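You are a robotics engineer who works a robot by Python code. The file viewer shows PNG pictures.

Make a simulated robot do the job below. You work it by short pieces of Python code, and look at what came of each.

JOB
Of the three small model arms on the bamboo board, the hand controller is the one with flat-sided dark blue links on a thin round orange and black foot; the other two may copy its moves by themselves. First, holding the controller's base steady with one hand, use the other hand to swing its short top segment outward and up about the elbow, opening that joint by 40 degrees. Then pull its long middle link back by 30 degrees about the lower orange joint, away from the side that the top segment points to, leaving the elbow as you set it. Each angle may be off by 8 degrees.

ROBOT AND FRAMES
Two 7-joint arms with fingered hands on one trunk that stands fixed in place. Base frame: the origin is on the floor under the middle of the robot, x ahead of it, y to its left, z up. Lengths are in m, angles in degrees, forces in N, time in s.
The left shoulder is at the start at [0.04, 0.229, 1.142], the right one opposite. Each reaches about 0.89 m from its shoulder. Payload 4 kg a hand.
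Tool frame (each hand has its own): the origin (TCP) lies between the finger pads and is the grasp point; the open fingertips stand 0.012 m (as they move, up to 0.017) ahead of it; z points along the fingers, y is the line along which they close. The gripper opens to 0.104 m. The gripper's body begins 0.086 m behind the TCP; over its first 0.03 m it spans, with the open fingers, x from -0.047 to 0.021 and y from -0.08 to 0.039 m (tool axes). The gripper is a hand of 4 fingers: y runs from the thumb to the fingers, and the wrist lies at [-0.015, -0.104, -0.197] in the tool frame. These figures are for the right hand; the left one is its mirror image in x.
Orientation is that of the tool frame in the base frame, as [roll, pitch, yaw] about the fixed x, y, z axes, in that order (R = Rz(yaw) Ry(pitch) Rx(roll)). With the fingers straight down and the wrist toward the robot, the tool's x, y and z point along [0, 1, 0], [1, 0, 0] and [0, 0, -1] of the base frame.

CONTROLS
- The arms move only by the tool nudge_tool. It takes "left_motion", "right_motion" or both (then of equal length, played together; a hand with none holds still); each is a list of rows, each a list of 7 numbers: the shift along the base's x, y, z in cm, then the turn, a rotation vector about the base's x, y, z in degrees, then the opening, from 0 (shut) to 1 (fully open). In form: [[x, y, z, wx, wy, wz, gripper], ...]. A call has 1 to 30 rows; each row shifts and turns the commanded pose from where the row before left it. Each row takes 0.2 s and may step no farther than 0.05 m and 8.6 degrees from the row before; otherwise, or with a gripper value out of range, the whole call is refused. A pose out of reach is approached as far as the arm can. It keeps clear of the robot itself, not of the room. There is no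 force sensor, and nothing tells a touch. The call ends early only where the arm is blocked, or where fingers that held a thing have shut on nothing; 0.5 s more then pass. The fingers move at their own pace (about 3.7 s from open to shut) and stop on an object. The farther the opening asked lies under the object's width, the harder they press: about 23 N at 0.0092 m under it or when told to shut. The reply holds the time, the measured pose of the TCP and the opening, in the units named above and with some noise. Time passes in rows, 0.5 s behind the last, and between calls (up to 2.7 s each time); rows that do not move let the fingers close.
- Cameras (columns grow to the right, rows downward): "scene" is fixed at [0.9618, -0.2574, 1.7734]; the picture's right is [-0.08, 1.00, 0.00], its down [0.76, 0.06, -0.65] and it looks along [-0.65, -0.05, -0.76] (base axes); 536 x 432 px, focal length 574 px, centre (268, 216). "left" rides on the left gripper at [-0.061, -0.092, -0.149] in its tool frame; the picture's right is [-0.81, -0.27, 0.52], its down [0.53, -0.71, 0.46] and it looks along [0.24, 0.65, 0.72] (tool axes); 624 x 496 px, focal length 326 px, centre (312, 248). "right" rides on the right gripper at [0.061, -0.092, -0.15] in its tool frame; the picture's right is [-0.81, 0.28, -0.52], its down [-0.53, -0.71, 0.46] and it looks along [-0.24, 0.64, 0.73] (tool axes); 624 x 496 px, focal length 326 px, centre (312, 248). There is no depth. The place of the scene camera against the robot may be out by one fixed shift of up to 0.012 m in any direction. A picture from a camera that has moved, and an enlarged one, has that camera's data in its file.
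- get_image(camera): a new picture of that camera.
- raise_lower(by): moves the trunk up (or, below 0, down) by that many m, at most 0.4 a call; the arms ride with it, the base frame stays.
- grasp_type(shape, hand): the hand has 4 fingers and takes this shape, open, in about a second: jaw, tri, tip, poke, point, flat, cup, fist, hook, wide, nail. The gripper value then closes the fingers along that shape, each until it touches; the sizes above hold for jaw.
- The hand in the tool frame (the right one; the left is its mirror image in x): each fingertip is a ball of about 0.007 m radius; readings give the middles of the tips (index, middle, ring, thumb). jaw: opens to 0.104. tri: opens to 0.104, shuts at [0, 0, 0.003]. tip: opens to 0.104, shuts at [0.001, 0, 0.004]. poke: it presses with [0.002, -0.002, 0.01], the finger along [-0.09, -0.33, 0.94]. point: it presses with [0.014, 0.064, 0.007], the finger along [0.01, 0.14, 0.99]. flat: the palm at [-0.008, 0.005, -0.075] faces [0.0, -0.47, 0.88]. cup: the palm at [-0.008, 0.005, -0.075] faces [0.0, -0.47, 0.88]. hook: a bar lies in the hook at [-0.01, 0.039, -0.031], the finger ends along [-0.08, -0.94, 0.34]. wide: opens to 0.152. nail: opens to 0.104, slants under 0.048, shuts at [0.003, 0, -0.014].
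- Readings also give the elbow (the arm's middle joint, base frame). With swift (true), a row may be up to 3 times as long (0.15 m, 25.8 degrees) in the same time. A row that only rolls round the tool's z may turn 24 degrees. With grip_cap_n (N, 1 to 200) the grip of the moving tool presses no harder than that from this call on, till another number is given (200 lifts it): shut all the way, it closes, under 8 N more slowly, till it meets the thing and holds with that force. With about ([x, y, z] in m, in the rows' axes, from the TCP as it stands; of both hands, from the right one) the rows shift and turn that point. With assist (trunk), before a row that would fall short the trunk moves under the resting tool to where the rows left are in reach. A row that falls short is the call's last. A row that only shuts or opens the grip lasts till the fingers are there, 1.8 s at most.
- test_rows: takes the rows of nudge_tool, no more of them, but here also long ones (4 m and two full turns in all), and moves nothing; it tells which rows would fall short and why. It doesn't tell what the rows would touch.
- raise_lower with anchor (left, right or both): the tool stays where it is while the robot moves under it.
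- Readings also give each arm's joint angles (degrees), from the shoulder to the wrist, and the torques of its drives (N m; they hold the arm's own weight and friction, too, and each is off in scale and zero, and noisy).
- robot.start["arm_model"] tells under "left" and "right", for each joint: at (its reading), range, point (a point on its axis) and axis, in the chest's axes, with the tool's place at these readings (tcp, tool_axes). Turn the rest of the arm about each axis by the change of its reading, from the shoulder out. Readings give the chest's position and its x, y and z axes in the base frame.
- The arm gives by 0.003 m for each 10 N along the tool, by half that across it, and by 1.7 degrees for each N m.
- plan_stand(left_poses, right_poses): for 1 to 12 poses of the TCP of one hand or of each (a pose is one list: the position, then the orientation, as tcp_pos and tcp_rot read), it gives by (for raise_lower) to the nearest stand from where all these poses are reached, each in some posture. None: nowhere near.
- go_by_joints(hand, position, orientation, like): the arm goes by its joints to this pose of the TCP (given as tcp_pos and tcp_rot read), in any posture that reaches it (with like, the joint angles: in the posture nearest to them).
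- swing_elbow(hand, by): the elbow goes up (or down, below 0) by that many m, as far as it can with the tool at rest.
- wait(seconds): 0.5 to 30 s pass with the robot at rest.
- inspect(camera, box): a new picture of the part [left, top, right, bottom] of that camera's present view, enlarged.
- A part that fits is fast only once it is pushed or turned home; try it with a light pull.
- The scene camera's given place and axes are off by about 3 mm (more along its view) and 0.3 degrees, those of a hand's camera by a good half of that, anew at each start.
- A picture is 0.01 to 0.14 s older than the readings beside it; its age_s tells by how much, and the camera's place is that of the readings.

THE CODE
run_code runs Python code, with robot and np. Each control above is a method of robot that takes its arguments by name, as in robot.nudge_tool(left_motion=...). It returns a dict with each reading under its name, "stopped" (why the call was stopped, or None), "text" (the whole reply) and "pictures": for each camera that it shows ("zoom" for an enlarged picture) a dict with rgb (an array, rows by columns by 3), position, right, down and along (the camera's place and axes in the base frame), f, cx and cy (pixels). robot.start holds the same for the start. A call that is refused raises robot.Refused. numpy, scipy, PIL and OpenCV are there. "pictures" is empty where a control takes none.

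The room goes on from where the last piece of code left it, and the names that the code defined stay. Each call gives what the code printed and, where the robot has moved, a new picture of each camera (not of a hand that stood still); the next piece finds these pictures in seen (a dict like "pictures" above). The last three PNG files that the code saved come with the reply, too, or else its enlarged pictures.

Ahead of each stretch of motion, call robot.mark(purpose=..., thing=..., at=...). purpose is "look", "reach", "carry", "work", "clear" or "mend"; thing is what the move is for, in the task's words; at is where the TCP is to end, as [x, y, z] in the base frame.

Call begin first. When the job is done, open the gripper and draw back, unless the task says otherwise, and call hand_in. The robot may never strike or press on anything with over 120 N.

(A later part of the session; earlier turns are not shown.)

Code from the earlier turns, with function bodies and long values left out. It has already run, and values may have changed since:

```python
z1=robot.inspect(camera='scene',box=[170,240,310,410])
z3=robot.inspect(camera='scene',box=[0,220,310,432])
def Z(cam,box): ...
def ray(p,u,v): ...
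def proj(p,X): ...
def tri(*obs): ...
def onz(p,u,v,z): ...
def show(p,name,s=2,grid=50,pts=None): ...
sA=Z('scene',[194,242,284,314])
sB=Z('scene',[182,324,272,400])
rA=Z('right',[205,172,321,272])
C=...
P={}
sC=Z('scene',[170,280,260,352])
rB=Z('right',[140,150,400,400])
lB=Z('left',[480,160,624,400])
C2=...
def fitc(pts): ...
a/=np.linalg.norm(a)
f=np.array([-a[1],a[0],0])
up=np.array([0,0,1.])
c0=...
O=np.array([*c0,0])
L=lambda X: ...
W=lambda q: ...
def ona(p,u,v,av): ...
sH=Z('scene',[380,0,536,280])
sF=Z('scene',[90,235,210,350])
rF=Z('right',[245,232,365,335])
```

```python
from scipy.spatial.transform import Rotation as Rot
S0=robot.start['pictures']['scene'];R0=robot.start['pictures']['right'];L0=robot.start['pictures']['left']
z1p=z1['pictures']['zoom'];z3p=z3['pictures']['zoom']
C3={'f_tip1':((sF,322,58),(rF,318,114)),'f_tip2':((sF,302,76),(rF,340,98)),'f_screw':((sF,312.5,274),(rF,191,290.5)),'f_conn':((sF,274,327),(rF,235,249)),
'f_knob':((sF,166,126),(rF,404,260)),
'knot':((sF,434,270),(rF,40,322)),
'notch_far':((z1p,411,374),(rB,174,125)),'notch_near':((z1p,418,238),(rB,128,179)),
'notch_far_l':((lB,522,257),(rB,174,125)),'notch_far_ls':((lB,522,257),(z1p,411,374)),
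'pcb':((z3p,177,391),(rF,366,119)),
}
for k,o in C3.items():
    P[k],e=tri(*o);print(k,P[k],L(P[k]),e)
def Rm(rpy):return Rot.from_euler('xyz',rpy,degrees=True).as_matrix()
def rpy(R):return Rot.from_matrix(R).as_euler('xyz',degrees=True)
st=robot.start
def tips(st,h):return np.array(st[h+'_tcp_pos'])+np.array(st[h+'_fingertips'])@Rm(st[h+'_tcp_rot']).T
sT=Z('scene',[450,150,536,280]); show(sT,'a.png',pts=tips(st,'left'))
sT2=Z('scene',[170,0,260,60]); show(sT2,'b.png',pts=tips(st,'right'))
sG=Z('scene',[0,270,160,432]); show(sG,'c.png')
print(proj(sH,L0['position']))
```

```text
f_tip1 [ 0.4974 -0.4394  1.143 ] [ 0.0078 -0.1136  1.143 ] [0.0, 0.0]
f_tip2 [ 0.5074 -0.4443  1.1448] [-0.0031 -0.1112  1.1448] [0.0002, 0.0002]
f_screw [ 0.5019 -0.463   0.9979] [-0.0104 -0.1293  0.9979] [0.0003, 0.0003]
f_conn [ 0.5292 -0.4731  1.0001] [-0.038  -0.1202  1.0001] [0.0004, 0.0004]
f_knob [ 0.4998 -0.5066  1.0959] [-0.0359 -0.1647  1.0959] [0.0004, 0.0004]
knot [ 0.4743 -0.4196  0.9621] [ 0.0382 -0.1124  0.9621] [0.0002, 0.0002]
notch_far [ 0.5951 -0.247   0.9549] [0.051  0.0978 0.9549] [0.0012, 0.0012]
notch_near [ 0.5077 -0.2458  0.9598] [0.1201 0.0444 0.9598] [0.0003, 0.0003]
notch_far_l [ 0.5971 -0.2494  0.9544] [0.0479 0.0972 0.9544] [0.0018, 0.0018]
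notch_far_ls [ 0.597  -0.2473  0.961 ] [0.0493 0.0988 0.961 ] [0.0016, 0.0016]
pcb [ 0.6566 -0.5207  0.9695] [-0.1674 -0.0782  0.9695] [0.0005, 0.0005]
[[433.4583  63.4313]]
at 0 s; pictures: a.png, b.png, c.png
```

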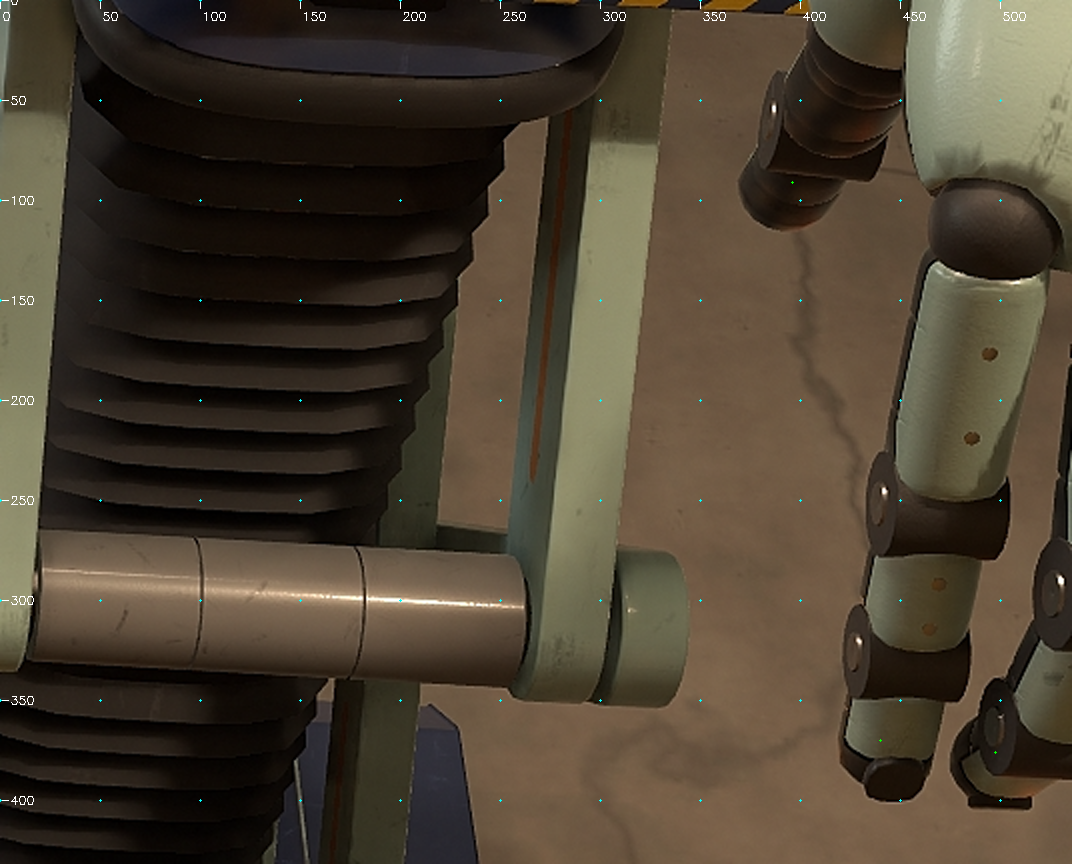

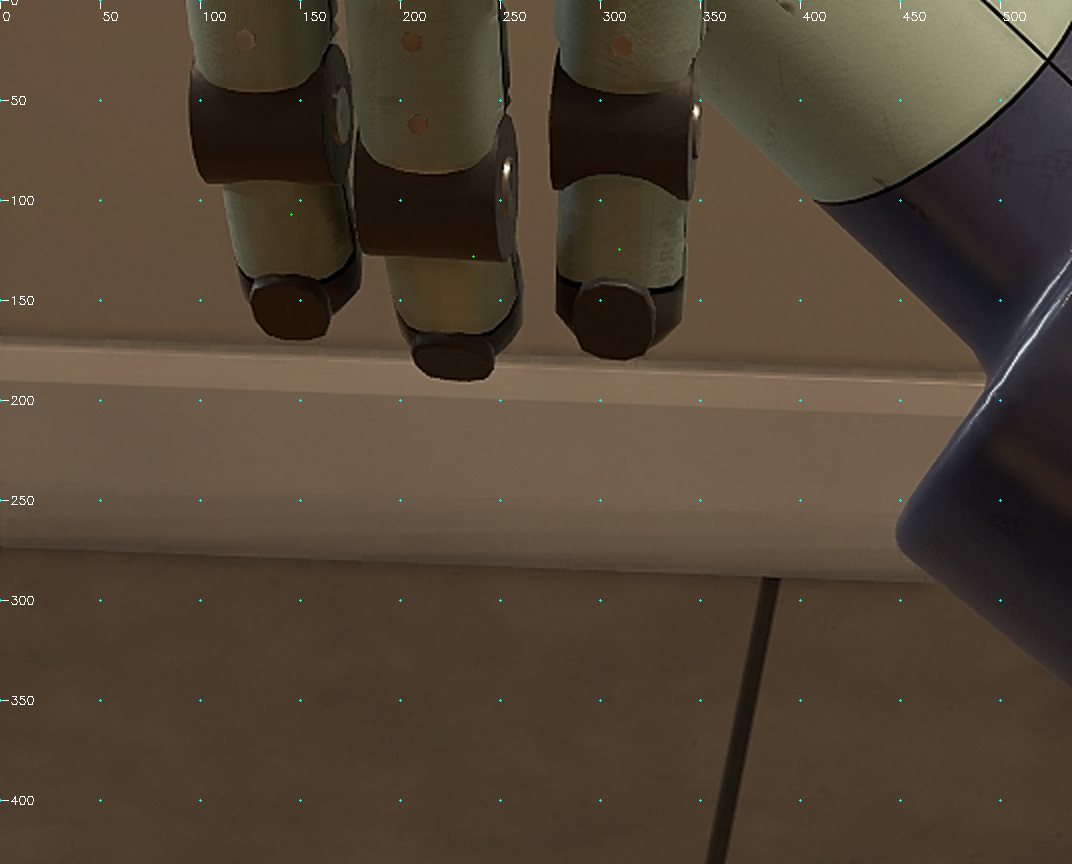

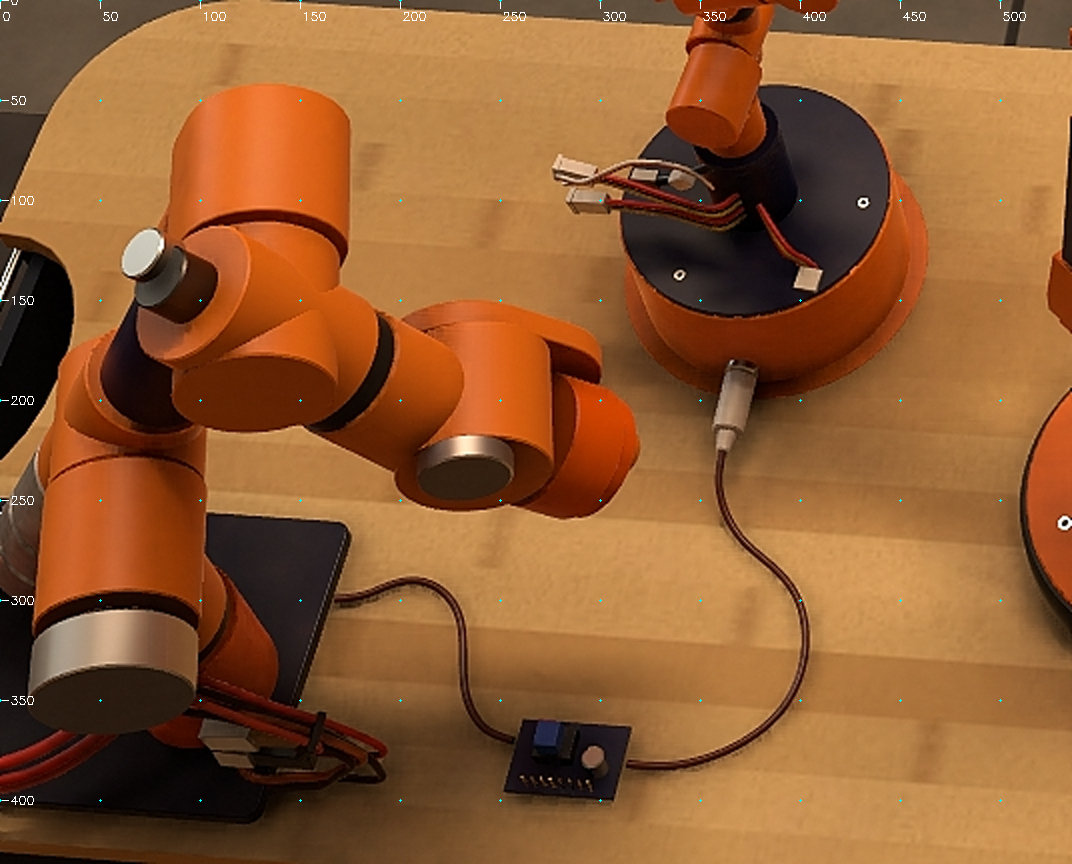

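```python
print('big tip',tri((sG,318,222),(rF,376,118)))
def rotv(ax,deg):return Rot.from_rotvec(np.array(ax)*np.radians(deg)).as_matrix()
def seg(p,q,n=25):return np.linspace(p,q,n)
def circ(c,r,e1,e2,n=60):
    t=np.linspace(0,2*np.pi,n)[:,None];return c+r*(np.cos(t)*e1+np.sin(t)*e2)
SH=np.array([0.001,0,1.0615]);LM=0.1155
def model(lean,top):
    m=np.sin(np.radians(lean))*f+np.cos(np.radians(lean))*up;mn=np.cross(m,a)
    mn=mn*np.sign(mn@f)
    d=np.cos(np.radians(top))*f+np.sin(np.radians(top))*up;n=-np.sin(np.radians(top))*f+np.cos(np.radians(top))*up
    s=W(SH);e=s+LM*m;w=e+0.075*d
    pts=[circ(W([0,0,0.9785]),0.0475,f,a),circ(W([0,0,0.977]),0.0495,f,a),circ(W([0,0,0.961]),0.0495,f,a),circ(W([0,0,0.979]),0.017,f,a,30),circ(W([0,0,1.008]),0.017,f,a,30),
     circ(s+0.0175*a,0.0085,f,up,20),circ(e+0.014*a,0.0085,f,up,20),circ(w+0.0182*a,0.0135,f,up,30),circ(e-0.0335*a,0.0165,f,up,30)]
    for av in(-0.0317,-0.0153):
        for sg in(-1,1):pts.append(seg(s+av*a+sg*0.015*mn+0.016*m,s+av*a+sg*0.015*mn+0.098*m))
    for av in(-0.0105,0.0055):
        for sg in(-1,1):pts.append(seg(e+av*a+sg*0.0148*n+0.011*d,e+av*a+sg*0.0148*n+0.051*d,12))
    return np.vstack(pts)
M=model(11,-40)
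show(z1p,'a.png',pts=M);show(rA,'b.png',pts=M)
def path_rows(p0,R0,g0,wps,step=0.035,rstep=7.0,n=None,ease=True):
    # smooth path through waypoints (p,R,g)
    from scipy.interpolate import PchipInterpolator as PI
    from scipy.spatial.transform import Slerp
    ps=np.array([p0]+[w[0] for w in wps]);Rs=Rot.from_matrix([R0]+[w[1] for w in wps]);gs=[g0]+[w[2] for w in wps]
    ds=[max(np.linalg.norm(ps[i+1]-ps[i])/step,np.degrees((Rs[i+1]*Rs[i].inv()).magnitude())/rstep,0.3) for i in range(len(wps))]
    t=np.r_[0,np.cumsum(ds)]
    if n is None:n=int(np.ceil(t[-1]*(1.15 if ease else 1)))
    k=np.arange(n)+0.5
    v=np.minimum(1,np.minimum((k+0.5)/3,(n-k+0.5)/3.5)) if ease else np.ones(n)
    s=np.clip(np.r_[0,np.cumsum(v)]/v.sum()*t[-1],0,t[-1])
    pp=PI(t,ps)(s);RR=Slerp(t,Rs)(s);gg=np.interp(s,t,gs)
    rows=[[*((pp[i+1]-pp[i])*100),*(RR[i+1]*RR[i].inv()).as_rotvec(degrees=True),float(np.clip(gg[i+1],0,1))] for i in range(n)]
    return [[float(x) for x in r] for r in rows],pp,RR
def left_grasp(psi,p,c,ring=np.array([0.0275,0.056,0.0]),thumb=np.array([0.0005,-0.056,0.002])):
    u=np.array([np.cos(np.radians(psi)),np.sin(np.radians(psi)),0]);h=np.array([u[1],-u[0],0])
    zz=np.cos(np.radians(p))*h-np.sin(np.radians(p))*up
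    B=np.c_[np.cross(u,zz),u,zz]
    y=(ring-thumb);y/=np.linalg.norm(y);z=np.array([0,0,1.])-y[2]*y;z/=np.linalg.norm(z)
    R=B@np.c_[np.cross(y,z),y,z].T
    return c-R@((ring+thumb)/2),R,h
def pose(st,h):return np.array(st[h+'_tcp_pos']),Rm(st[h+'_tcp_rot'])
for psi,pp_ in((-15,30),(-20,30),(-25,30)):
    pL,RL,hL=left_grasp(psi,pp_,W([0,0,0.9715]))
    print(psi,pL,rpy(RL),'cam',L(pL+RL@np.array([-0.061,-0.092,-0.149])),'wrist',pL+RL@np.array([0.015,-0.104,-0.197]))
    pre=pL-0.075*hL+0.035*up
    rows,_,_=path_rows(*pose(st,'left'),1,[(pre,RL,0.85),(pL,RL,0.85)])
    print(len(rows),robot.test_rows(left_motion=rows)['text'])
```

```text
big tip (array([ 0.6022, -0.4984,  1.0365]), [0.0013, 0.0013])
-15 [ 0.5695 -0.3602  0.9838] [158.7388  57.5586  49.0993] cam [0.1379 0.0555 1.0919] wrist [ 0.5281 -0.1508  1.0494]
16 every row is in reach
left fingertips at the last pose, as now bent (base frame): [[0.616, -0.385, 0.999], [0.623, -0.38, 0.984], [0.63, -0.37, 0.972], [0.512, -0.338, 0.971]]
-20 [ 0.5691 -0.3597  0.9838] [158.7388  57.5586  44.0993] cam [0.1325 0.0673 1.0919] wrist [ 0.5461 -0.1476  1.0494]
16 every row is in reach
left fingertips at the last pose, as now bent (base frame): [[0.613, -0.389, 0.999], [0.621, -0.384, 0.984], [0.629, -0.375, 0.972], [0.514, -0.333, 0.971]]
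-25 [ 0.5687 -0.3593  0.9838] [158.7388  57.5586  39.0993] cam [0.1262 0.0786 1.0919] wrist [ 0.5643 -0.1459  1.0494]
16 every row is in reach
left fingertips at the last pose, as now bent (base frame): [[0.61, -0.392, 0.999], [0.618, -0.388, 0.984], [0.627, -0.38, 0.972], [0.516, -0.328, 0.972]]
at 0 s; pictures: scene, a.png, b.png
```

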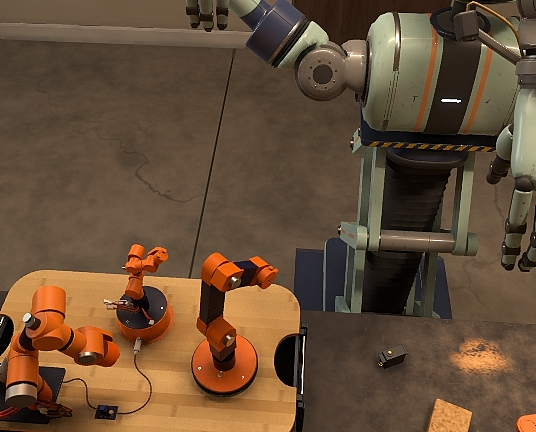

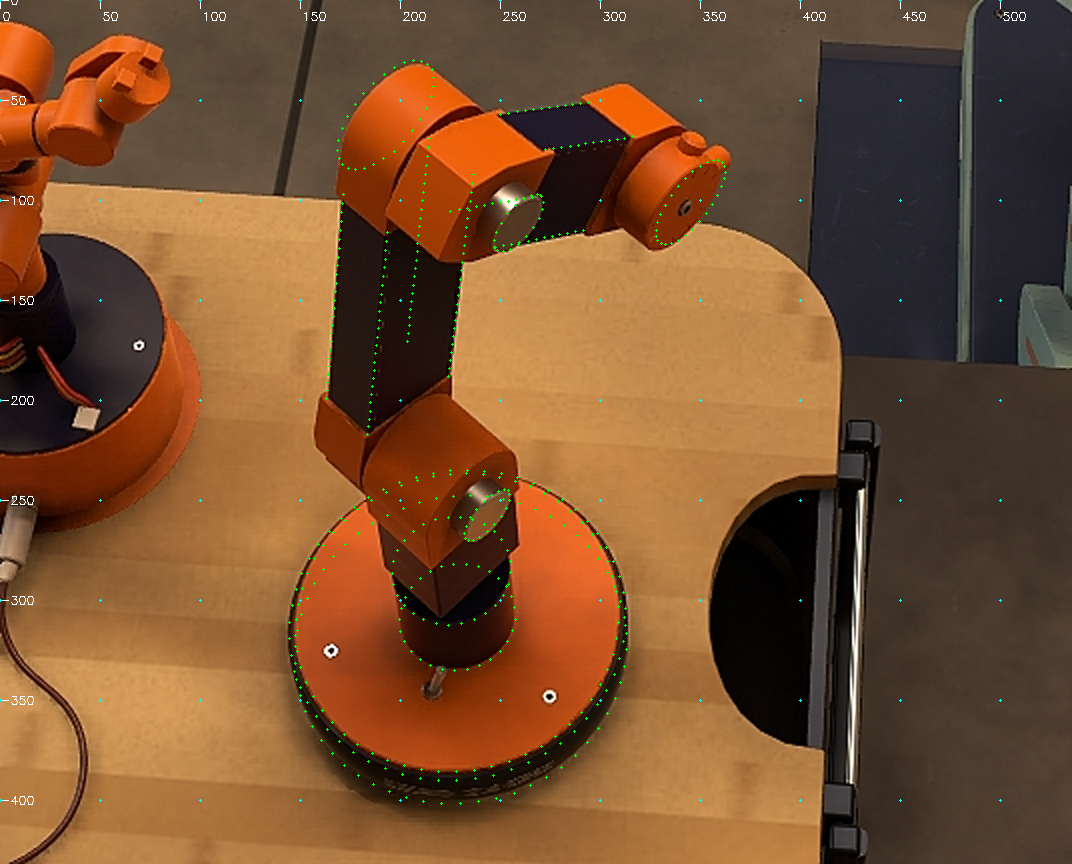

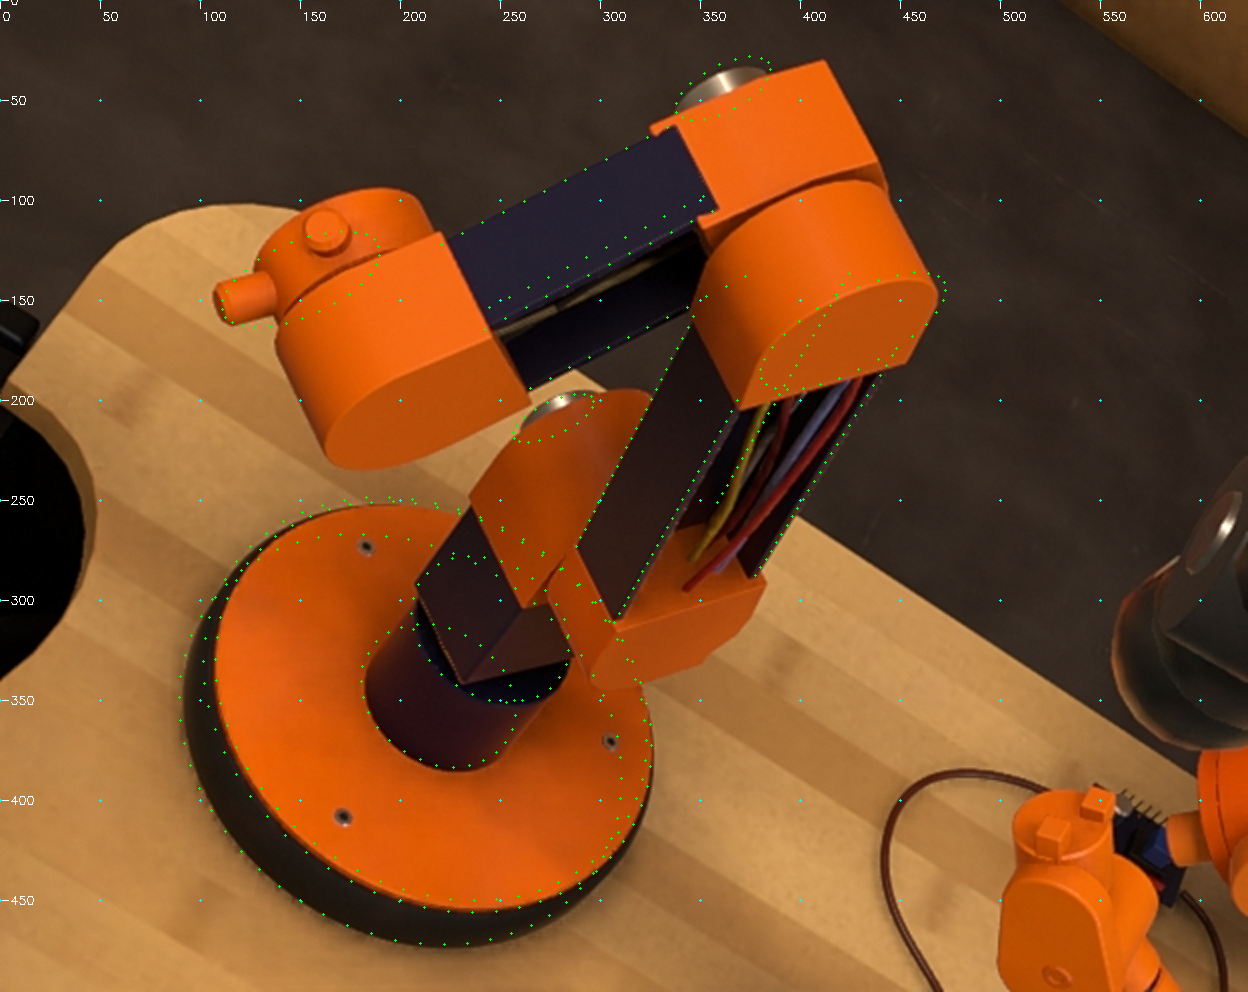

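```python
SH=np.array([0.001,0,1.061]);LM=0.115
def dirs(lean,top):
    l,t=np.radians([lean,top])
    return np.sin(l)*f+np.cos(l)*up,np.cos(l)*f-np.sin(l)*up,np.cos(t)*f+np.sin(t)*up,-np.sin(t)*f+np.cos(t)*up
def G1(lean,top,r=0.040,nn=0.005,back=0):
    m,mn,d,n=dirs(lean,top);e=W(SH)+LM*m
    R=np.c_[np.cross(a,-n),a,-n]
    return e+r*d+(nn+0.003+back)*n-0.0025*a,R
def G4(lean,tilt=55,r=0.08,back=0):
    m,mn,d,n=dirs(lean,0);t=np.radians(tilt)
    z=np.cos(t)*a-np.sin(t)*m;R=np.c_[np.cross(-mn,z),-mn,z]
    return W(SH)+r*m-0.0235*a-(0.003+back)*z,R
def longrows(p,R,ws):
    rows=[]
    for q,Q in ws:
        rows.append([float(x) for x in [*((q-p)*100),*Rot.from_matrix(Q@R.T).as_rotvec(degrees=True),0.5]]);p,R=q,Q
    return rows
ws=[G1(11,-40,back=0.05),G1(11,-40),G1(11,-20),G1(11,0),G1(11,0,back=0.04),G4(11,back=0.07),G4(11),G4(-4),G4(-19),G4(-19,back=0.08)]
for w in ws:print(w[0],rpy(w[1]))
print(robot.test_rows(right_motion=longrows(*pose(st,'right'),ws))['text'])
AM=robot.start['arm_model']
def fk(h,q,st=st):
    m=AM[h];R=np.eye(3);t=np.zeros(3);pts=[];axs=[]
    for i in range(7):
        p=np.array(m['point'][i]);ax=np.array(m['axis'][i]);pts.append(R@p+t);axs.append(R@ax)
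        Q=rotv(ax/np.linalg.norm(ax),q[i]-m['at'][i]);t=t+R@(p-Q@p);R=R@Q
    C=np.array(st['chest axes']).T;c=np.array(st['chest position'])
    return C@(R@np.array(m['tcp'])+t)+c,C@R@np.array(m['tool_axes']).T,np.array(pts)@C.T+c,np.array(axs)@C.T
for h in('left','right'):print(fk(h,AM[h]['at'])[:2])
def jac(h,q,st=st):
    p,R,pts,axs=fk(h,q,st);return np.vstack([np.cross(axs,p-pts).T,axs.T])
def ik(h,q,p,R,it=60):
    q=np.array(q,float);rg=np.array(AM[h]['range'])
    for _ in range(it):
        pp,RR,_,_=fk(h,q);e=np.r_[p-pp,Rot.from_matrix(R@RR.T).as_rotvec()];J=jac(h,q)
        Ji=J.T@np.linalg.inv(J@J.T+1e-4*np.eye(6));dq=Ji@e
        x=(q-rg.mean(1))/(rg[:,1]-rg[:,0])*2
        dq+=(np.eye(7)-Ji@J)@(-0.01*x**3)
        dq*=min(1,0.1/np.abs(dq).max());q=np.clip(q+np.degrees(dq),rg[:,0],rg[:,1])
    return q,np.linalg.norm(e)
q=AM['right']['at']
for w in ws:
    q,e=ik('right',q,*w);k=fk('right',q);print(q.round(0),round(e,4),'elbow',k[2][3].round(2),'wrist',k[2][5].round(2))
pL,RL,hL=left_grasp(-18,30,W([0,0,0.9715]))
q,e=ik('left',AM['left']['at'],pL,RL);k=fk('left',q);print(q.round(0),e,k[2][3],k[2][5])
```

```text
[ 0.5015 -0.3008  1.1926] [180.      40.     141.5371]
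[ 0.5266 -0.3207  1.1543] [180.      40.     141.5371]
[ 0.5231 -0.3179  1.1677] [180.      20.     141.5371]
[ 0.5233 -0.3181  1.1819] [180.       0.     141.5371]
[ 0.5233 -0.3181  1.2219] [180.       0.     141.5371]
[ 0.5118 -0.3893  1.1982] [166.6509 -34.2662  59.147 ]
[ 0.5454 -0.3647  1.1419] [166.6509 -34.2662  59.147 ]
[ 0.5622 -0.378   1.1433] [-175.1208  -34.9023   48.7407]
[ 0.5787 -0.3911  1.139 ] [-157.2007  -32.8422   38.6951]
[ 0.5669 -0.4403  1.2009] [-157.2007  -32.8422   38.6951]
right hand would fall short: row 1, 2, 3, 4, 5, 6 (row 1: joint 7 at its end (1 is at the shoulder); short by 0.107 m and 21.0 degrees; another posture of the arm reaches the last pose; with assist the robot looks for a place from which the rows are in reach)
right fingertips at the last pose, as now bent (base frame): [[0.612, -0.467, 1.184], [0.602, -0.476, 1.173], [0.59, -0.488, 1.167], [0.522, -0.402, 1.219]]
(array([ 0.528 , -0.0411,  1.3184]), array([[-0.0022,  0.9999,  0.014 ],
       [ 1.    ,  0.0022,  0.0007],
       [ 0.0006,  0.014 , -0.9999]]))
(array([ 0.2391, -0.3733,  1.3932]), array([[ 0.0006,  0.9999,  0.0125],
       [ 1.    , -0.0006, -0.001 ],
       [-0.001 ,  0.0125, -0.9999]]))
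[ -14.  120.   39.  121.  -88.   51. -172.] 0.2808 elbow [ 0.11 -0.52  1.32] wrist [ 0.35 -0.31  1.35]
[ -14.  122.   29.  119.  -92.   42. -172.] 0.2878 elbow [ 0.11 -0.51  1.33] wrist [ 0.37 -0.33  1.32]
[ -42.  115.   67.  103.  -74.   65. -172.] 0.4831 elbow [ 0.17 -0.53  1.26] wrist [ 0.42 -0.37  1.36]
[ -66.  120.  100.   86.  -67.   85. -172.] 0.4724 elbow [ 0.22 -0.51  1.23] wrist [ 0.47 -0.41  1.4 ]
[ -66.  124.  111.   80.  -69.   93. -172.] 0.4325 elbow [ 0.23 -0.5   1.24] wrist [ 0.45 -0.41  1.45]
[ -52.   97.   85.  119. -109.   72.  -95.] 0.0 elbow [ 0.1  -0.57  1.18] wrist [ 0.33 -0.41  1.33]
[ -46.  101.   65.  121. -118.   63.  -85.] 0.0 elbow [ 0.12 -0.56  1.2 ] wrist [ 0.36 -0.38  1.27]
[-38. 107.  55. 106. -96.  62. -94.] 0.0 elbow [ 0.13 -0.55  1.23] wrist [ 0.41 -0.42  1.3 ]
[ -38.  115.   49.   90.  -74.   63. -105.] 0.0 elbow [ 0.16 -0.53  1.26] wrist [ 0.46 -0.46  1.32]
[ -31.  117.   47.   79.  -66.   71. -116.] 0.0 elbow [ 0.15 -0.53  1.28] wrist [ 0.45 -0.51  1.38]
[ 67. -18. -62.  46.  83. -29.  27.] 5.1194020158854195e-06 [0.3405 0.0984 1.0282] [ 0.5386 -0.1482  1.0495]
at 0 s; pictures: scene
```

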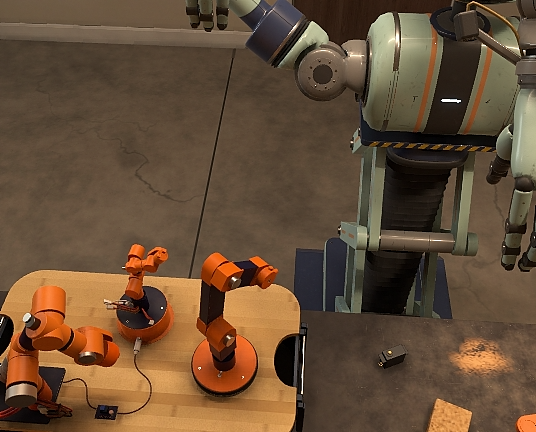

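```python
from scipy.optimize import least_squares
stc=dict(st);Q=rotv([0,1,0],np.degrees(0.0135));piv=np.array([0,0,0.05])
stc['chest axes']=(Q@np.array(st['chest axes']).T).T;stc['chest position']=piv+Q@(np.array(st['chest position'])-piv)
fk.__defaults__=(stc,);jac.__defaults__=(stc,)
for h in('left','right'):print(fk(h,AM[h]['at'])[0],st[h+'_tcp_pos'])
def sols(h,p,R,N=40,seed=0):
    rg=np.array(AM[h]['range']);rs=np.random.RandomState(seed);out=[]
    def res(q):
        pp,RR,_,_=fk(h,q);return np.r_[(pp-p)*3,Rot.from_matrix(RR@R.T).as_rotvec()]
    for i in range(N):
        s=least_squares(res,rs.uniform(rg[:,0],rg[:,1]),jac=lambda q:np.radians(jac(h,q))*np.array([3,3,3,1,1,1])[:,None],bounds=(rg[:,0],rg[:,1]),max_nfev=60)
        if s.cost<1e-6:out.append(s.x)
    return sorted(out,key=lambda q:(q[5]>0,fk(h,q)[2][3][2]))
for nm,w in (('g1a',G1(11,-40)),('g1b',G1(11,0)),('g4a',G4(11)),('g4b',G4(-19))):
    print(nm)
    for q in sols('right',*w,N=30):print('  ',q.round(0),fk('right',q)[2][3].round(2))
```

```text
[ 0.5451 -0.0411  1.3112] [0.5454, -0.0416, 1.311]
[ 0.2572 -0.3733  1.3898] [0.2569, -0.3752, 1.3889]
g1a
   [  60.   40.   -7.  122.   55. -112.  -30.] [ 0.3  -0.45  1.03]
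   [  63.   52.  -17.  122.   63. -101.  -23.] [ 0.26 -0.49  1.07]
   [ 76.  65. -38. 122.  70. -86. -17.] [ 0.22 -0.53  1.12]
   [ 95.  71. -62. 122.  75. -77. -14.] [ 0.19 -0.55  1.17]
   [104.  72. -72. 122.  76. -73. -13.] [ 0.18 -0.55  1.18]
   [105.  72. -73. 122.  76. -73. -13.] [ 0.18 -0.55  1.18]
   [-51. 107.  79. 122.  79. -65. -11.] [ 0.16 -0.55  1.22]
   [ 144.   71. -119.  122.   81.  -60.  -10.] [ 0.15 -0.55  1.24]
   [-14. 117.  34. 122.  86. -48.  -8.] [ 0.12 -0.53  1.3 ]
   [ -6. 125.  21. 122.  90. -38.  -8.] [ 0.11 -0.51  1.34]
   [ 163.  -22.  143.  122.  -85.  -51. -154.] [ 0.18 -0.12  1.45]
   [  91.   70.  -57.  122. -106.   78.  166.] [ 0.2  -0.54  1.16]
   [-12. 118.  32. 122. -93.  46. 172.] [ 0.12 -0.53  1.31]
   [163. -22. 143. 122.  95.  51.  26.] [ 0.18 -0.12  1.45]
g1b
   [ 92.  58. -49.  90. 102. -97. -14.] [ 0.26 -0.51  1.17]
   [124.  63. -94.  90. 119. -80. -20.] [ 0.21 -0.52  1.24]
   [-43. 118.  67.  90. 126. -75. -24.] [ 0.19 -0.52  1.27]
   [ 123.  -22.   94.   90.  -85. -115. -110.] [ 0.34 -0.13  1.32]
   [-26. 125.  40.  90. 140. -66. -33.] [ 0.17 -0.5   1.32]
   [-22. 128.  33.  90. 146. -63. -36.] [ 0.17 -0.49  1.34]
   [-21. 129.  32.  90. 147. -63. -37.] [ 0.17 -0.49  1.34]
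   [-17. 135.  21.  90. 157. -59. -44.] [ 0.16 -0.47  1.37]
   [ 97.  60. -57.  90. -75.  93. 165.] [ 0.25 -0.51  1.18]
   [-13. 147.   5.  90.  -3.  56. 120.] [ 0.16 -0.42  1.41]
   [153.  -8. 138.  90.  62.  81.  77.] [ 0.24 -0.2   1.44]
   [156.  -4. 143.  90.  56.  76.  79.] [ 0.22 -0.22  1.44]
   [158.  -1. 147.  90.  53.  73.  81.] [ 0.21 -0.24  1.45]
g4a
   [  48.   31.   11.  123.   30. -114.   52.] [ 0.29 -0.41  0.97]
   [  48.   31.   11.  123.   30. -114.   52.] [ 0.29 -0.41  0.97]
   [ 52.  70. -18. 123.  55. -85.  83.] [ 0.17 -0.55  1.08]
   [  80.  -23.   53.  123.  -36. -110.  -21.] [ 0.38 -0.12  1.1 ]
   [ 58.  74. -27. 123.  57. -80.  86.] [ 0.16 -0.56  1.11]
   [ -6. 108.  21. 123.  65. -53. 102.] [ 0.1  -0.55  1.26]
   [ 72. -17.  44. 123. 152. 115. 168.] [ 0.38 -0.15  1.05]
   [ 79. -23.  53. 123. 144. 110. 159.] [ 0.38 -0.12  1.1 ]
   [  78.   80.  -51.  123. -120.   74.  -90.] [ 0.14 -0.56  1.14]
   [ -60.   98.   83.  123. -118.   67.  -86.] [ 0.13 -0.57  1.18]
   [  -9.  107.   25.  123. -115.   55.  -79.] [ 0.1  -0.56  1.25]
   [   1.  120.    7.  123. -114.   41.  -71.] [ 0.09 -0.53  1.32]
   [   1.  125.    3.  123. -115.   37.  -67.] [ 0.08 -0.51  1.34]
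   [148. -23. 127. 123. 116.  55. 116.] [ 0.25 -0.12  1.41]
   [165.  -5. 147. 123. 116.  32. 100.] [ 0.18 -0.22  1.47]
g4b
   [  63.   48.   -9.   93.   60. -112.   70.] [ 0.28 -0.48  1.06]
   [  64.   50.  -12.   93.   63. -109.   72.] [ 0.27 -0.49  1.07]
   [  66.   54.  -17.   93.   67. -106.   73.] [ 0.26 -0.5   1.08]
   [ 82.  67. -47.  93.  82. -90.  78.] [ 0.21 -0.54  1.14]
   [  95.  -13.   65.   93.  -57. -114.  -10.] [ 0.4  -0.18  1.18]
   [ 108.  -16.   82.   93.  -71. -101.  -17.] [ 0.38 -0.16  1.24]
   [-29. 115.  39.  93. 109. -60.  75.] [ 0.16 -0.53  1.27]
   [-15. 133.   8.  93. 137. -43.  60.] [ 0.15 -0.48  1.36]
   [  63.   45.   -5.   93. -124.  114. -112.] [ 0.29 -0.47  1.05]
   [  75.   64.  -36.   93. -102.   95. -103.] [ 0.23 -0.53  1.12]
   [  87.   68.  -55.   93.  -96.   87. -102.] [ 0.21 -0.54  1.15]
   [ 153.   64. -143.   93.  -70.   59. -106.] [ 0.16 -0.53  1.28]
   [ -18.  125.   18.   93.  -56.   49. -112.] [ 0.15 -0.5   1.33]
   [ -17.  126.   17.   93.  -55.   48. -113.] [ 0.15 -0.5   1.33]
   [142.  -8. 126.  93.  75.  64. 162.] [ 0.29 -0.21  1.4 ]
   [142.  -8. 127.  93.  75.  64. 162.] [ 0.29 -0.21  1.4 ]
   [152.   2. 141.  93.  58.  50. 169.] [ 0.24 -0.26  1.43]
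at 0 s; pictures: none, as the robot has not moved
```

```python
def G2(lean,top,tau=30,r=0.063,back=0,av=-0.004,nn=0):
    m,mn,d,n=dirs(lean,top);e=W(SH)+LM*m;t=np.radians(tau)
    z=np.cos(t)*a-np.sin(t)*d;R=np.c_[np.cross(-n,z),-n,z]
    return e+r*d+nn*n+av*a-(0.003+back)*z,R
def hand(p,R,w,side='right'):
    y=w/2+0.007;S=[]
    def cap(A,B,r,nm):
        for q in np.linspace(A,B,6):S.append((q,r,nm))
    for nm,xt,xm in(('idx',0.006,0.012),('mid',-0.011,-0.012),('ring',-0.028,-0.036)):
        T=[xt,y,0.003];D=[0.8*xt+0.2*xm,0.75*y+0.018,-0.012];Pp=[0.5*(xt+xm),0.35*y+0.04,-0.035];Mc=[xm,0.03,-0.072]
        cap(T,D,0.0078,nm+'T');cap(D,Pp,0.0095,nm);cap(Pp,Mc,0.011,nm);cap(Mc,[xm*0.7-0.004,-0.03,-0.125],0.016,'palm')
    cap([0,-y,0.003],[0,-0.5*y-0.022,-0.035],0.008,'thT');cap([0,-0.5*y-0.022,-0.035],[0,-0.035,-0.085],0.015,'thumb')
    cap([-0.013,-0.035,-0.12],[-0.015,-0.104,-0.197],0.04,'wrist');cap([0.061,-0.092,-0.15],[0.065,-0.1,-0.16],0.022,'cam');cap([0.061,-0.092,-0.15],[0,-0.06,-0.14],0.008,'rod')
    sg=np.array([1 if side=='right' else -1,1,1])
    return np.array([p+R@(s[0]*sg) for s in S]),np.array([s[1] for s in S]),[s[2] for s in S]
def sbox(X,c,ax,h):
    q=np.abs((X-c)@np.array(ax).T)-h;return np.linalg.norm(np.maximum(q,0),axis=1)+np.minimum(q.max(1),0)
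def scyl(X,c,ax,r,h):
    v=X-c;t=v@ax;q=np.c_[np.linalg.norm(v-np.outer(t,ax),axis=1)-r,np.abs(t)-h];return np.linalg.norm(np.maximum(q,0),axis=1)+np.minimum(q.max(1),0)
def scap(X,A,B,r):
    A=np.array(A);B=np.array(B);t=np.clip((X-A)@(B-A)/((B-A)@(B-A)),0,1);return np.linalg.norm(X-A-np.outer(t,B-A),axis=1)-r
def follow(pts,de,ds):
    s,e,*rest=[np.array(p,float) for p in pts];rest=[e+rotv([1,0,0],de)@(p-e) for p in rest]
    return [s]+[s+rotv([1,0,0],ds)@(p-s) for p in [e]+rest]
FS=[[0.495,-0.49,1.04],[0.492,-0.488,1.105],[0.50,-0.455,1.115],[0.502,-0.443,1.138]]
FB=[[0.62,-0.615,1.05],[0.605,-0.56,1.135],[0.61,-0.52,1.075],[0.603,-0.505,1.05]]
def world(X,lean,top):
    m,mn,d,n=dirs(lean,top);s=W(SH);e=s+LM*m;w=e+0.075*d
    D={'board':X[:,2]-0.961,'foot':scyl(X,W([0,0,0.97]),up,0.0495,0.009),'col':sbox(X,W([0,0.002,1.028]),[f,a,up],[0.0175,0.016,0.05]),
    'mid':sbox(X,s+0.057*m-0.0235*a,[mn,a,m],[0.015,0.0085,0.045]),'low':sbox(X,s-0.0235*a,[mn,a,m],[0.0165,0.01,0.0165]),'eh':scyl(X,e-0.0235*a,a,0.017,0.01),
    'top':np.minimum(sbox(X,e+0.029*d-0.003*a,[d,a,n],[0.046,0.01,0.0165]),scyl(X,w-0.003*a,a,0.0165,0.01)),'wcyl':scyl(X,w+0.013*a,a,0.0145,0.006),
    'knobs':np.minimum(*[scap(X,w+0.0135*a,w+0.0135*a+0.019*(np.cos(np.radians(k))*d+np.sin(np.radians(k))*n),0.0045) for k in(56,116)]),
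    'switch':scap(X,W([-0.021,0.011,0.979]),W([-0.019,0.011,0.992]),0.003)}
    ds=11-lean;de=top+40-ds
    for nm,F,r in(('fs',FS,0.018),('fb',FB,0.035)):
        q=follow(F,de,ds);D[nm]=np.min([scap(X,q[i],q[i+1],r) for i in range(3)],0)
        q=follow(F,0,0);D[nm+'0']=np.min([scap(X,q[i],q[i+1],r) for i in range(3)],0)
    return D
def clear(H,lean,top,other=None,lim=0.035):
    X,r,nm=H;D=world(X,lean,top)
    if other is not None:D['other']=(np.linalg.norm(X[:,None]-other[0][None],axis=2)-other[1]).min(1)
    return ' '.join(f"{k}:{(v-r).min()*1000:.0f}({nm[(v-r).argmin()]})" for k,v in D.items() if (v-r).min()<lim)
HL=hand(pL,RL,0.098,'left');print('left',clear(HL,11,-40))
for tau in(20,30,40):
    print('tau',tau)
    for top,back in((-40,0.05),(-40,0.025),(-40,0),(0,0),(0,0.05)):print('  ',top,back,clear(hand(*G2(11,top,tau,back=back),0.05),11,top,HL))
for tilt in(45,55,65):
    print('tilt',tilt)
    for lean in(11,-4,-19):print('  ',lean,clear(hand(*G4(lean,tilt),0.05),lean,11-lean,HL))
ws=[G2(11,-40,back=0.05),G2(11,-40),G2(11,-20),G2(11,0),G2(11,0,back=0.04),G4(11,back=0.07),G4(11),G4(-4),G4(-19),G4(-19,back=0.08)]
print(robot.test_rows(right_motion=longrows(*pose(st,'right'),ws))['text'])
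q=AM['right']['at']
for w in ws:
    q,e=ik('right',q,*w);k=fk('right',q);print(w[0],rpy(w[1]).round(0),q.round(0),round(e,4),'elbow',k[2][3].round(2),'wrist',k[2][5].round(2))
```

```text
left board:1(ringT) foot:-1(thT) col:13(idx) switch:23(midT)
tau 20
   -40 0.05 mid:33(idxT) top:31(midT)
   -40 0.025 mid:19(idx) low:29(idx) top:12(midT) wcyl:27(ringT) knobs:31(thT)
   -40 0 col:26(idx) mid:9(idx) low:18(idx) top:7(thT) wcyl:11(midT) knobs:11(thT)
   0 0 top:8(thT) wcyl:11(midT) knobs:11(thT)
   0 0.05 top:31(midT)
tau 30
   -40 0.05 top:29(midT)
   -40 0.025 mid:23(idxT) low:30(idx) top:11(midT) wcyl:24(ringT) knobs:30(thT)
   -40 0 col:26(idx) mid:11(idx) low:20(idx) top:8(thT) wcyl:11(midT) knobs:11(thT)
   0 0 top:8(thT) wcyl:11(midT) knobs:11(thT)
   0 0.05 top:29(midT)
tau 40
   -40 0.05 top:27(midT)
   -40 0.025 mid:27(idxT) low:33(idx) top:10(midT) wcyl:21(ringT) knobs:28(thT)
   -40 0 col:27(idx) mid:14(idxT) low:22(idx) top:8(thT) wcyl:10(midT) knobs:11(thT)
   0 0 top:8(thT) wcyl:10(midT) knobs:11(thT)
   0 0.05 top:27(midT)
tilt 45
   11 mid:9(thT) eh:13(thumb) top:15(idxT) fs:6(palm) fs0:4(palm) fb:27(ring)
   -4 mid:9(thT) eh:13(thumb) top:15(idxT) fs:24(palm) fs0:12(palm) fb:1(ring)
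   -19 mid:9(thT) eh:13(thumb) top:15(idxT) fs0:27(palm) fb:4(palm) fb0:35(ring)
tilt 55
   11 mid:9(thT) eh:9(thumb) top:15(thT) fs:17(palm) fs0:17(palm) fb:30(ring)
   -4 mid:9(thT) eh:9(thumb) top:15(thT) fs0:26(palm) fb:1(ring)
   -19 mid:9(thT) eh:9(thumb) top:15(thT) fb:3(palm)
tilt 65
   11 mid:9(thT) eh:7(thumb) top:12(thumb) fs:31(palm) fs0:31(palm) fb:34(ring)
   -4 mid:9(thT) eh:7(thumb) top:12(thumb) fb:3(ring)
   -19 mid:9(thT) eh:7(thumb) top:12(thumb) fb:1(palm)
right hand would fall short: row 1 (row 1: joint 4 at its end (1 is at the shoulder); short by 0.047 m and 20.0 degrees; another posture of the arm reaches the last pose; with assist the robot looks for a place from which the rows are in reach)
right fingertips at the last pose, as now bent (base frame): [[0.612, -0.467, 1.184], [0.602, -0.476, 1.173], [0.59, -0.487, 1.167], [0.521, -0.402, 1.219]]
[ 0.4715 -0.3375  1.1164] [-67. -34. -75.] [  11.   18.   32.  144. -137.   86.  -37.] 0.0816 elbow [ 0.14 -0.35  0.83] wrist [ 0.27 -0.38  1.12]
[ 0.5134 -0.3155  1.1324] [-67. -34. -75.] [  16.   24.   20.  144. -145.   82.  -28.] 0.0 elbow [ 0.17 -0.38  0.85] wrist [ 0.29 -0.35  1.14]
[ 0.5046 -0.3085  1.1518] [-80. -17. -70.] [  30.   38.   14.  142. -130.   99.   -0.] 0.0 elbow [ 0.21 -0.45  0.92] wrist [ 0.29 -0.35  1.21]
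[ 0.5016 -0.3061  1.1739] [-90.   0. -68.] [  44.   51.    5.  133. -108.  102.   23.] 0.0 elbow [ 0.22 -0.5   1.01] wrist [ 0.31 -0.36  1.28]
[ 0.4644 -0.3208  1.1739] [-90.   0. -68.] [ 33.  63.  15. 137. -99.  94.  25.] 0.0 elbow [ 0.16 -0.54  1.03] wrist [ 0.28 -0.38  1.28]
[ 0.5118 -0.3893  1.1982] [167. -34.  59.] [  62.   77.  -20.  122. -114.   86. -100.] 0.0 elbow [ 0.15 -0.56  1.12] wrist [ 0.33 -0.41  1.33]
[ 0.5454 -0.3647  1.1419] [167. -34.  59.] [  59.   75.  -28.  123. -123.   79.  -94.] 0.0 elbow [ 0.16 -0.56  1.11] wrist [ 0.36 -0.38  1.27]
[ 0.5622 -0.378   1.1433] [-175.  -35.   49.] [  70.   70.  -35.  109. -110.   86.  -99.] 0.0 elbow [ 0.19 -0.55  1.12] wrist [ 0.41 -0.42  1.3 ]
[ 0.5787 -0.3911  1.139 ] [-157.  -33.   39.] [  78.   65.  -42.   93. -100.   92. -103.] 0.0 elbow [ 0.22 -0.53  1.13] wrist [ 0.46 -0.46  1.32]
[ 0.5669 -0.4403  1.2009] [-157.  -33.   39.] [  92.   65.  -47.   82.  -97.   98. -111.] 0.0 elbow [ 0.22 -0.53  1.17] wrist [ 0.45 -0.51  1.38]
at 0 s; pictures: scene
```

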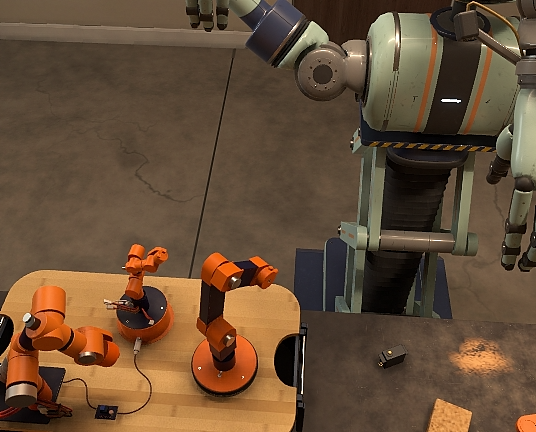

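```python
for tau in(5,12,20):
    print('tau',tau)
    g=lambda top,**k:G2(11,top,tau,r=0.068,**k)
    for top,back in((-40,0.04),(-40,0.02),(-40,0),(0,0),(0,0.04)):print('  ',top,back,clear(hand(*g(top,back=back),0.048),11,top,HL,0.05))
    ws=[g(-40,back=0.04),g(-40),g(-20),g(0),g(0,back=0.035),G4(11,back=0.06),G4(11),G4(-4),G4(-19),G4(-19,back=0.08)]
    print(robot.test_rows(right_motion=longrows(*pose(st,'right'),ws))['text'].split('\n')[0])
    q=AM['right']['at']
    _,pp,RR=path_rows(*pose(st,'right'),1,[(*ws[0],1)])
    for p_,R_ in zip(pp,RR):q,e=ik('right',q,p_,R_.as_matrix(),it=8)
    for w in ws[:6]:
        q,e=ik('right',q,*w,it=30);k=fk('right',q);print('    ',w[0],rpy(w[1]).round(0),q.round(0),round(e,4),'elbow',k[2][3].round(2),'wrist',k[2][5].round(2))
print('table', tri((S0,391,353),(R0,77,247),(L0,529,459)), onz(S0,400,316,0.80), onz(S0,200,279,0.961))
```

```text
tau 5
   -40 0.04 col:48(idxT) mid:22(idxT) low:36(idx) eh:49(idxT) top:26(midT) wcyl:45(midT) knobs:47(thT) fs:24(palm) fs0:24(palm)
   -40 0.02 col:35(idx) mid:13(idx) low:27(idx) eh:46(idxT) top:10(thT) wcyl:27(midT) knobs:28(thT) fs:25(palm) fs0:25(palm)
   -40 0 col:26(idx) mid:7(idx) low:18(idx) eh:45(idxT) top:6(thT) wcyl:12(midT) knobs:10(thT) fs:32(palm) fs0:32(palm)
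   0 0 mid:44(idx) eh:45(idxT) top:6(thT) wcyl:12(midT) knobs:10(thT)
   0 0.04 mid:49(idxT) eh:49(idxT) top:26(midT) wcyl:45(midT) knobs:47(thT)
every row is in reach
     [ 0.484  -0.3435  1.1278] [-86. -40. -45.] [   9.   49.   32.  133. -107.   79.  -42.] 0.0 elbow [ 0.11 -0.5   0.93] wrist [ 0.29 -0.44  1.19]
     [ 0.5109 -0.314   1.13  ] [-86. -40. -45.] [  14.   54.   20.  133. -112.   74.  -35.] 0.0 elbow [ 0.13 -0.51  0.96] wrist [ 0.32 -0.41  1.19]
     [ 0.5016 -0.3066  1.1505] [-88. -20. -44.] [ 24.  62.  14. 128. -96.  79. -18.] 0.0 elbow [ 0.14 -0.54  1.01] wrist [ 0.33 -0.42  1.24]
     [ 0.4984 -0.3041  1.1739] [-90.   0. -43.] [ 37.  68.   3. 119. -79.  82.  -6.] 0.0 elbow [ 0.16 -0.55  1.05] wrist [ 0.35 -0.44  1.28]
     [ 0.4743 -0.3295  1.1739] [-90.   0. -43.] [ 24.  71.  18. 120. -75.  82. -10.] 0.0 elbow [ 0.12 -0.56  1.06] wrist [ 0.33 -0.46  1.28]
     [ 0.5166 -0.3858  1.1902] [167. -34.  59.] [  61.   77.  -21.  122. -115.   85.  -99.] 0.0 elbow [ 0.15 -0.56  1.12] wrist [ 0.34 -0.4   1.32]
tau 12
   -40 0.04 col:49(idxT) mid:26(idxT) low:37(idx) top:25(midT) wcyl:44(midT) knobs:47(thT) fs:37(palm) fs0:37(palm)
   -40 0.02 col:36(idx) mid:16(idx) low:28(idx) eh:48(idxT) top:10(midT) wcyl:25(midT) knobs:27(thT) fs:36(palm) fs0:36(palm)
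   -40 0 col:27(idx) mid:10(idx) low:18(idx) eh:45(idxT) top:6(thT) wcyl:11(midT) knobs:10(thT) fs:40(palm) fs0:40(palm)
   0 0 mid:45(idxT) eh:45(idxT) top:6(thT) wcyl:11(midT) knobs:10(thT)
   0 0.04 top:25(midT) wcyl:44(midT) knobs:47(thT)
every row is in reach
     [ 0.4814 -0.3404  1.1244] [-80. -39. -54.] [   7.   43.   32.  138. -115.   79.  -37.] 0.0 elbow [ 0.11 -0.48  0.91] wrist [ 0.28 -0.42  1.17]
     [ 0.5107 -0.3138  1.1298] [-80. -39. -54.] [  13.   47.   21.  137. -120.   75.  -30.] 0.0 elbow [ 0.13 -0.49  0.93] wrist [ 0.31 -0.39  1.17]
     [ 0.5014 -0.3064  1.1504] [-86. -20. -51.] [  24.   56.   16.  133. -105.   83.  -11.] 0.0 elbow [ 0.16 -0.52  0.98] wrist [ 0.31 -0.4   1.23]
     [ 0.4982 -0.3038  1.1739] [-90.   0. -50.] [ 37.  63.   6. 124. -88.  86.   3.] 0.0 elbow [ 0.17 -0.54  1.04] wrist [ 0.34 -0.42  1.28]
     [ 0.4712 -0.3261  1.1739] [-90.   0. -50.] [ 25.  67.  19. 126. -82.  86.   1.] 0.0 elbow [ 0.13 -0.55  1.04] wrist [ 0.31 -0.44  1.28]
     [ 0.5166 -0.3858  1.1902] [167. -34.  59.] [  60.   76.  -20.  122. -115.   85.  -99.] 0.0 elbow [ 0.15 -0.56  1.12] wrist [ 0.34 -0.4   1.32]
tau 20
   -40 0.04 col:50(idxT) mid:30(idxT) low:38(idx) top:23(midT) wcyl:42(midT) knobs:45(thT)
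   -40 0.02 col:37(idx) mid:20(idx) low:29(idx) top:9(midT) wcyl:24(midT) knobs:27(thT) fs:49(palm) fs0:49(palm)
   -40 0 col:27(idx) mid:14(idx) low:20(idx) eh:45(idxT) top:6(thT) wcyl:10(midT) knobs:10(thT) fs:50(palm) fs0:50(palm)
   0 0 mid:45(idxT) eh:45(idxT) top:6(thT) wcyl:10(midT) knobs:10(thT) other:49(ringT)
   0 0.04 top:23(midT) wcyl:42(midT) knobs:45(thT)
every row is in reach
     [ 0.479  -0.3364  1.1207] [-74. -37. -64.] [   6.   36.   31.  143. -125.   78.  -32.] 0.0 elbow [ 0.11 -0.45  0.88] wrist [ 0.27 -0.4   1.15]
     [ 0.5106 -0.3135  1.1295] [-74. -37. -64.] [  13.   40.   20.  140. -131.   77.  -26.] 0.0 elbow [ 0.14 -0.46  0.9 ] wrist [ 0.3  -0.37  1.16]
     [ 0.5012 -0.306   1.1503] [-83. -19. -60.] [  26.   49.   16.  137. -115.   90.   -4.] 0.0 elbow [ 0.17 -0.5   0.95] wrist [ 0.3  -0.38  1.22]
     [ 0.4979 -0.3034  1.1739] [-90.   0. -58.] [ 40.  56.   8. 129. -97.  94.  13.] 0.0 elbow [ 0.2  -0.52  1.02] wrist [ 0.32 -0.39  1.28]
     [ 0.4681 -0.3218  1.1739] [-90.   0. -58.] [ 30.  62.  18. 131. -91.  92.  12.] 0.0 elbow [ 0.16 -0.54  1.02] wrist [ 0.29 -0.41  1.28]
     [ 0.5166 -0.3858  1.1902] [167. -34.  59.] [  59.   75.  -17.  122. -116.   87. -100.] 0.0 elbow [ 0.15 -0.56  1.11] wrist [ 0.34 -0.4   1.32]
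table (array([ 0.456 , -0.0809,  0.8223]), [0.0046, 0.0062, 0.0035]) [ 0.3637 -0.0503  0.8   ] [ 0.4183 -0.4193  0.961 ]
at 0 s; pictures: scene
```

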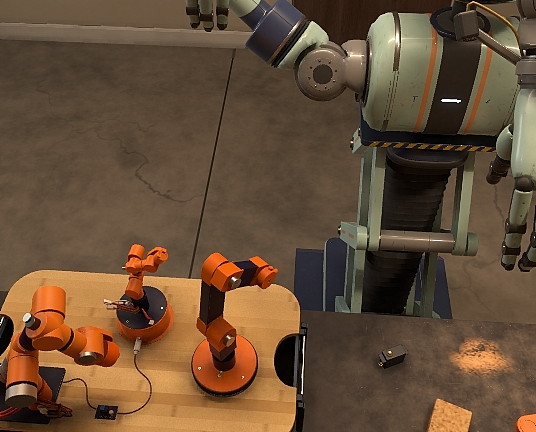

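```python
TAU=13;RG=0.066
pL,RL,hL=left_grasp(-18,31,W([0,0,0.9715]))
preL=pL-0.07*hL+0.025*up
preR,RR_=G2(11,-40,TAU,r=RG,back=0.042)
rowsR,ppR,RRR=path_rows(*pose(st,'right'),1,[(preR,RR_,0.048/0.104)]);n=len(rowsR)
rowsL,ppL,RRL=path_rows(*pose(st,'left'),1,[(preL,RL,0.125/0.152)],n=n)
q=AM['right']['at']
for i in range(0,n+1):
    q,e=ik('right',q,ppR[i],RRR[i].as_matrix(),it=10);k=fk('right',q)
    if i%2==0 or i>n-4:
        Hl=hand(ppL[i],RRL[i].as_matrix(),0.135,'left');Hr=hand(ppR[i],RRR[i].as_matrix(),0.104-0.056*i/n)
        print(i,k[2][5].round(2),q.round(0),'| L',clear(Hl,11,-40,lim=0.06),'| R',clear(Hr,11,-40,Hl,0.06))
print(robot.test_rows(left_motion=rowsL,right_motion=rowsR)['text'])
```

```text
0 [ 0.15 -0.39  1.59] [  28.  126.   33.   97.  -51.  103. -155.] | L  | R 
2 [ 0.16 -0.4   1.57] [  29.  123.   31.   99.  -51.  101. -148.] | L  | R 
4 [ 0.18 -0.42  1.54] [  31.  118.   27.  104.  -52.   96. -136.] | L  | R 
6 [ 0.2  -0.44  1.5 ] [  34.  112.   22.  108.  -55.   92. -123.] | L  | R 
8 [ 0.21 -0.45  1.46] [  41.  104.   15.  113.  -60.   90. -109.] | L  | R 
10 [ 0.22 -0.46  1.41] [ 52.  82.  13. 118. -73. 102. -90.] | L  | R 
12 [ 0.23 -0.47  1.37] [ 39.  70.  27. 123. -81. 104. -79.] | L  | R 
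14 [ 0.24 -0.46  1.32] [ 29.  62.  34. 127. -87. 101. -69.] | L  | R 
16 [ 0.25 -0.46  1.27] [ 21.  56.  38. 132. -94.  96. -60.] | L  | R eh:58(idxT) fs:43(idx) fs0:43(idx)
18 [ 0.26 -0.45  1.23] [  14.   49.   37.  135. -102.   89.  -51.] | L  | R mid:45(idxT) eh:46(idxT) top:47(idxT) fs:26(idx) fs0:26(idx)
19 [ 0.27 -0.44  1.2 ] [  12.   46.   36.  137. -107.   86.  -46.] | L board:52(thT) | R mid:37(idxT) eh:45(idxT) top:38(ringT) wcyl:58(ringT) fs:28(idx) fs0:28(idx)
20 [ 0.27 -0.43  1.18] [  10.   44.   35.  138. -111.   83.  -42.] | L board:38(thT) foot:55(ringT) col:55(idxT) | R mid:31(idxT) low:50(idx) eh:48(idxT) top:31(midT) wcyl:51(ringT) knobs:56(midT) fs:33(idx) fs0:33(idx)
21 [ 0.27 -0.42  1.17] [   8.   42.   33.  138. -114.   81.  -39.] | L board:29(thT) foot:49(ringT) col:52(idxT) | R col:53(idxT) mid:28(idxT) low:42(idx) eh:51(idxT) top:27(midT) wcyl:47(midT) knobs:52(thT) fs:36(palm) fs0:36(palm)
22 [ 0.28 -0.42  1.17] [   8.   42.   33.  138. -116.   79.  -37.] | L board:24(thT) foot:46(midT) col:51(idxT) | R col:50(idxT) mid:26(idxT) low:38(idx) eh:53(idxT) top:26(midT) wcyl:45(midT) knobs:48(thT) fs:37(palm) fs0:37(palm)
every row is in reach
left fingertips at the last pose, as now bent (base frame): [[0.636, -0.322, 1.024], [0.643, -0.316, 1.01], [0.651, -0.307, 0.998], [0.535, -0.269, 0.997]]
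right fingertips at the last pose, as now bent (base frame): [[0.514, -0.365, 1.085], [0.507, -0.353, 1.074], [0.497, -0.345, 1.063], [0.451, -0.314, 1.171]]
at 0 s; pictures: scene
```

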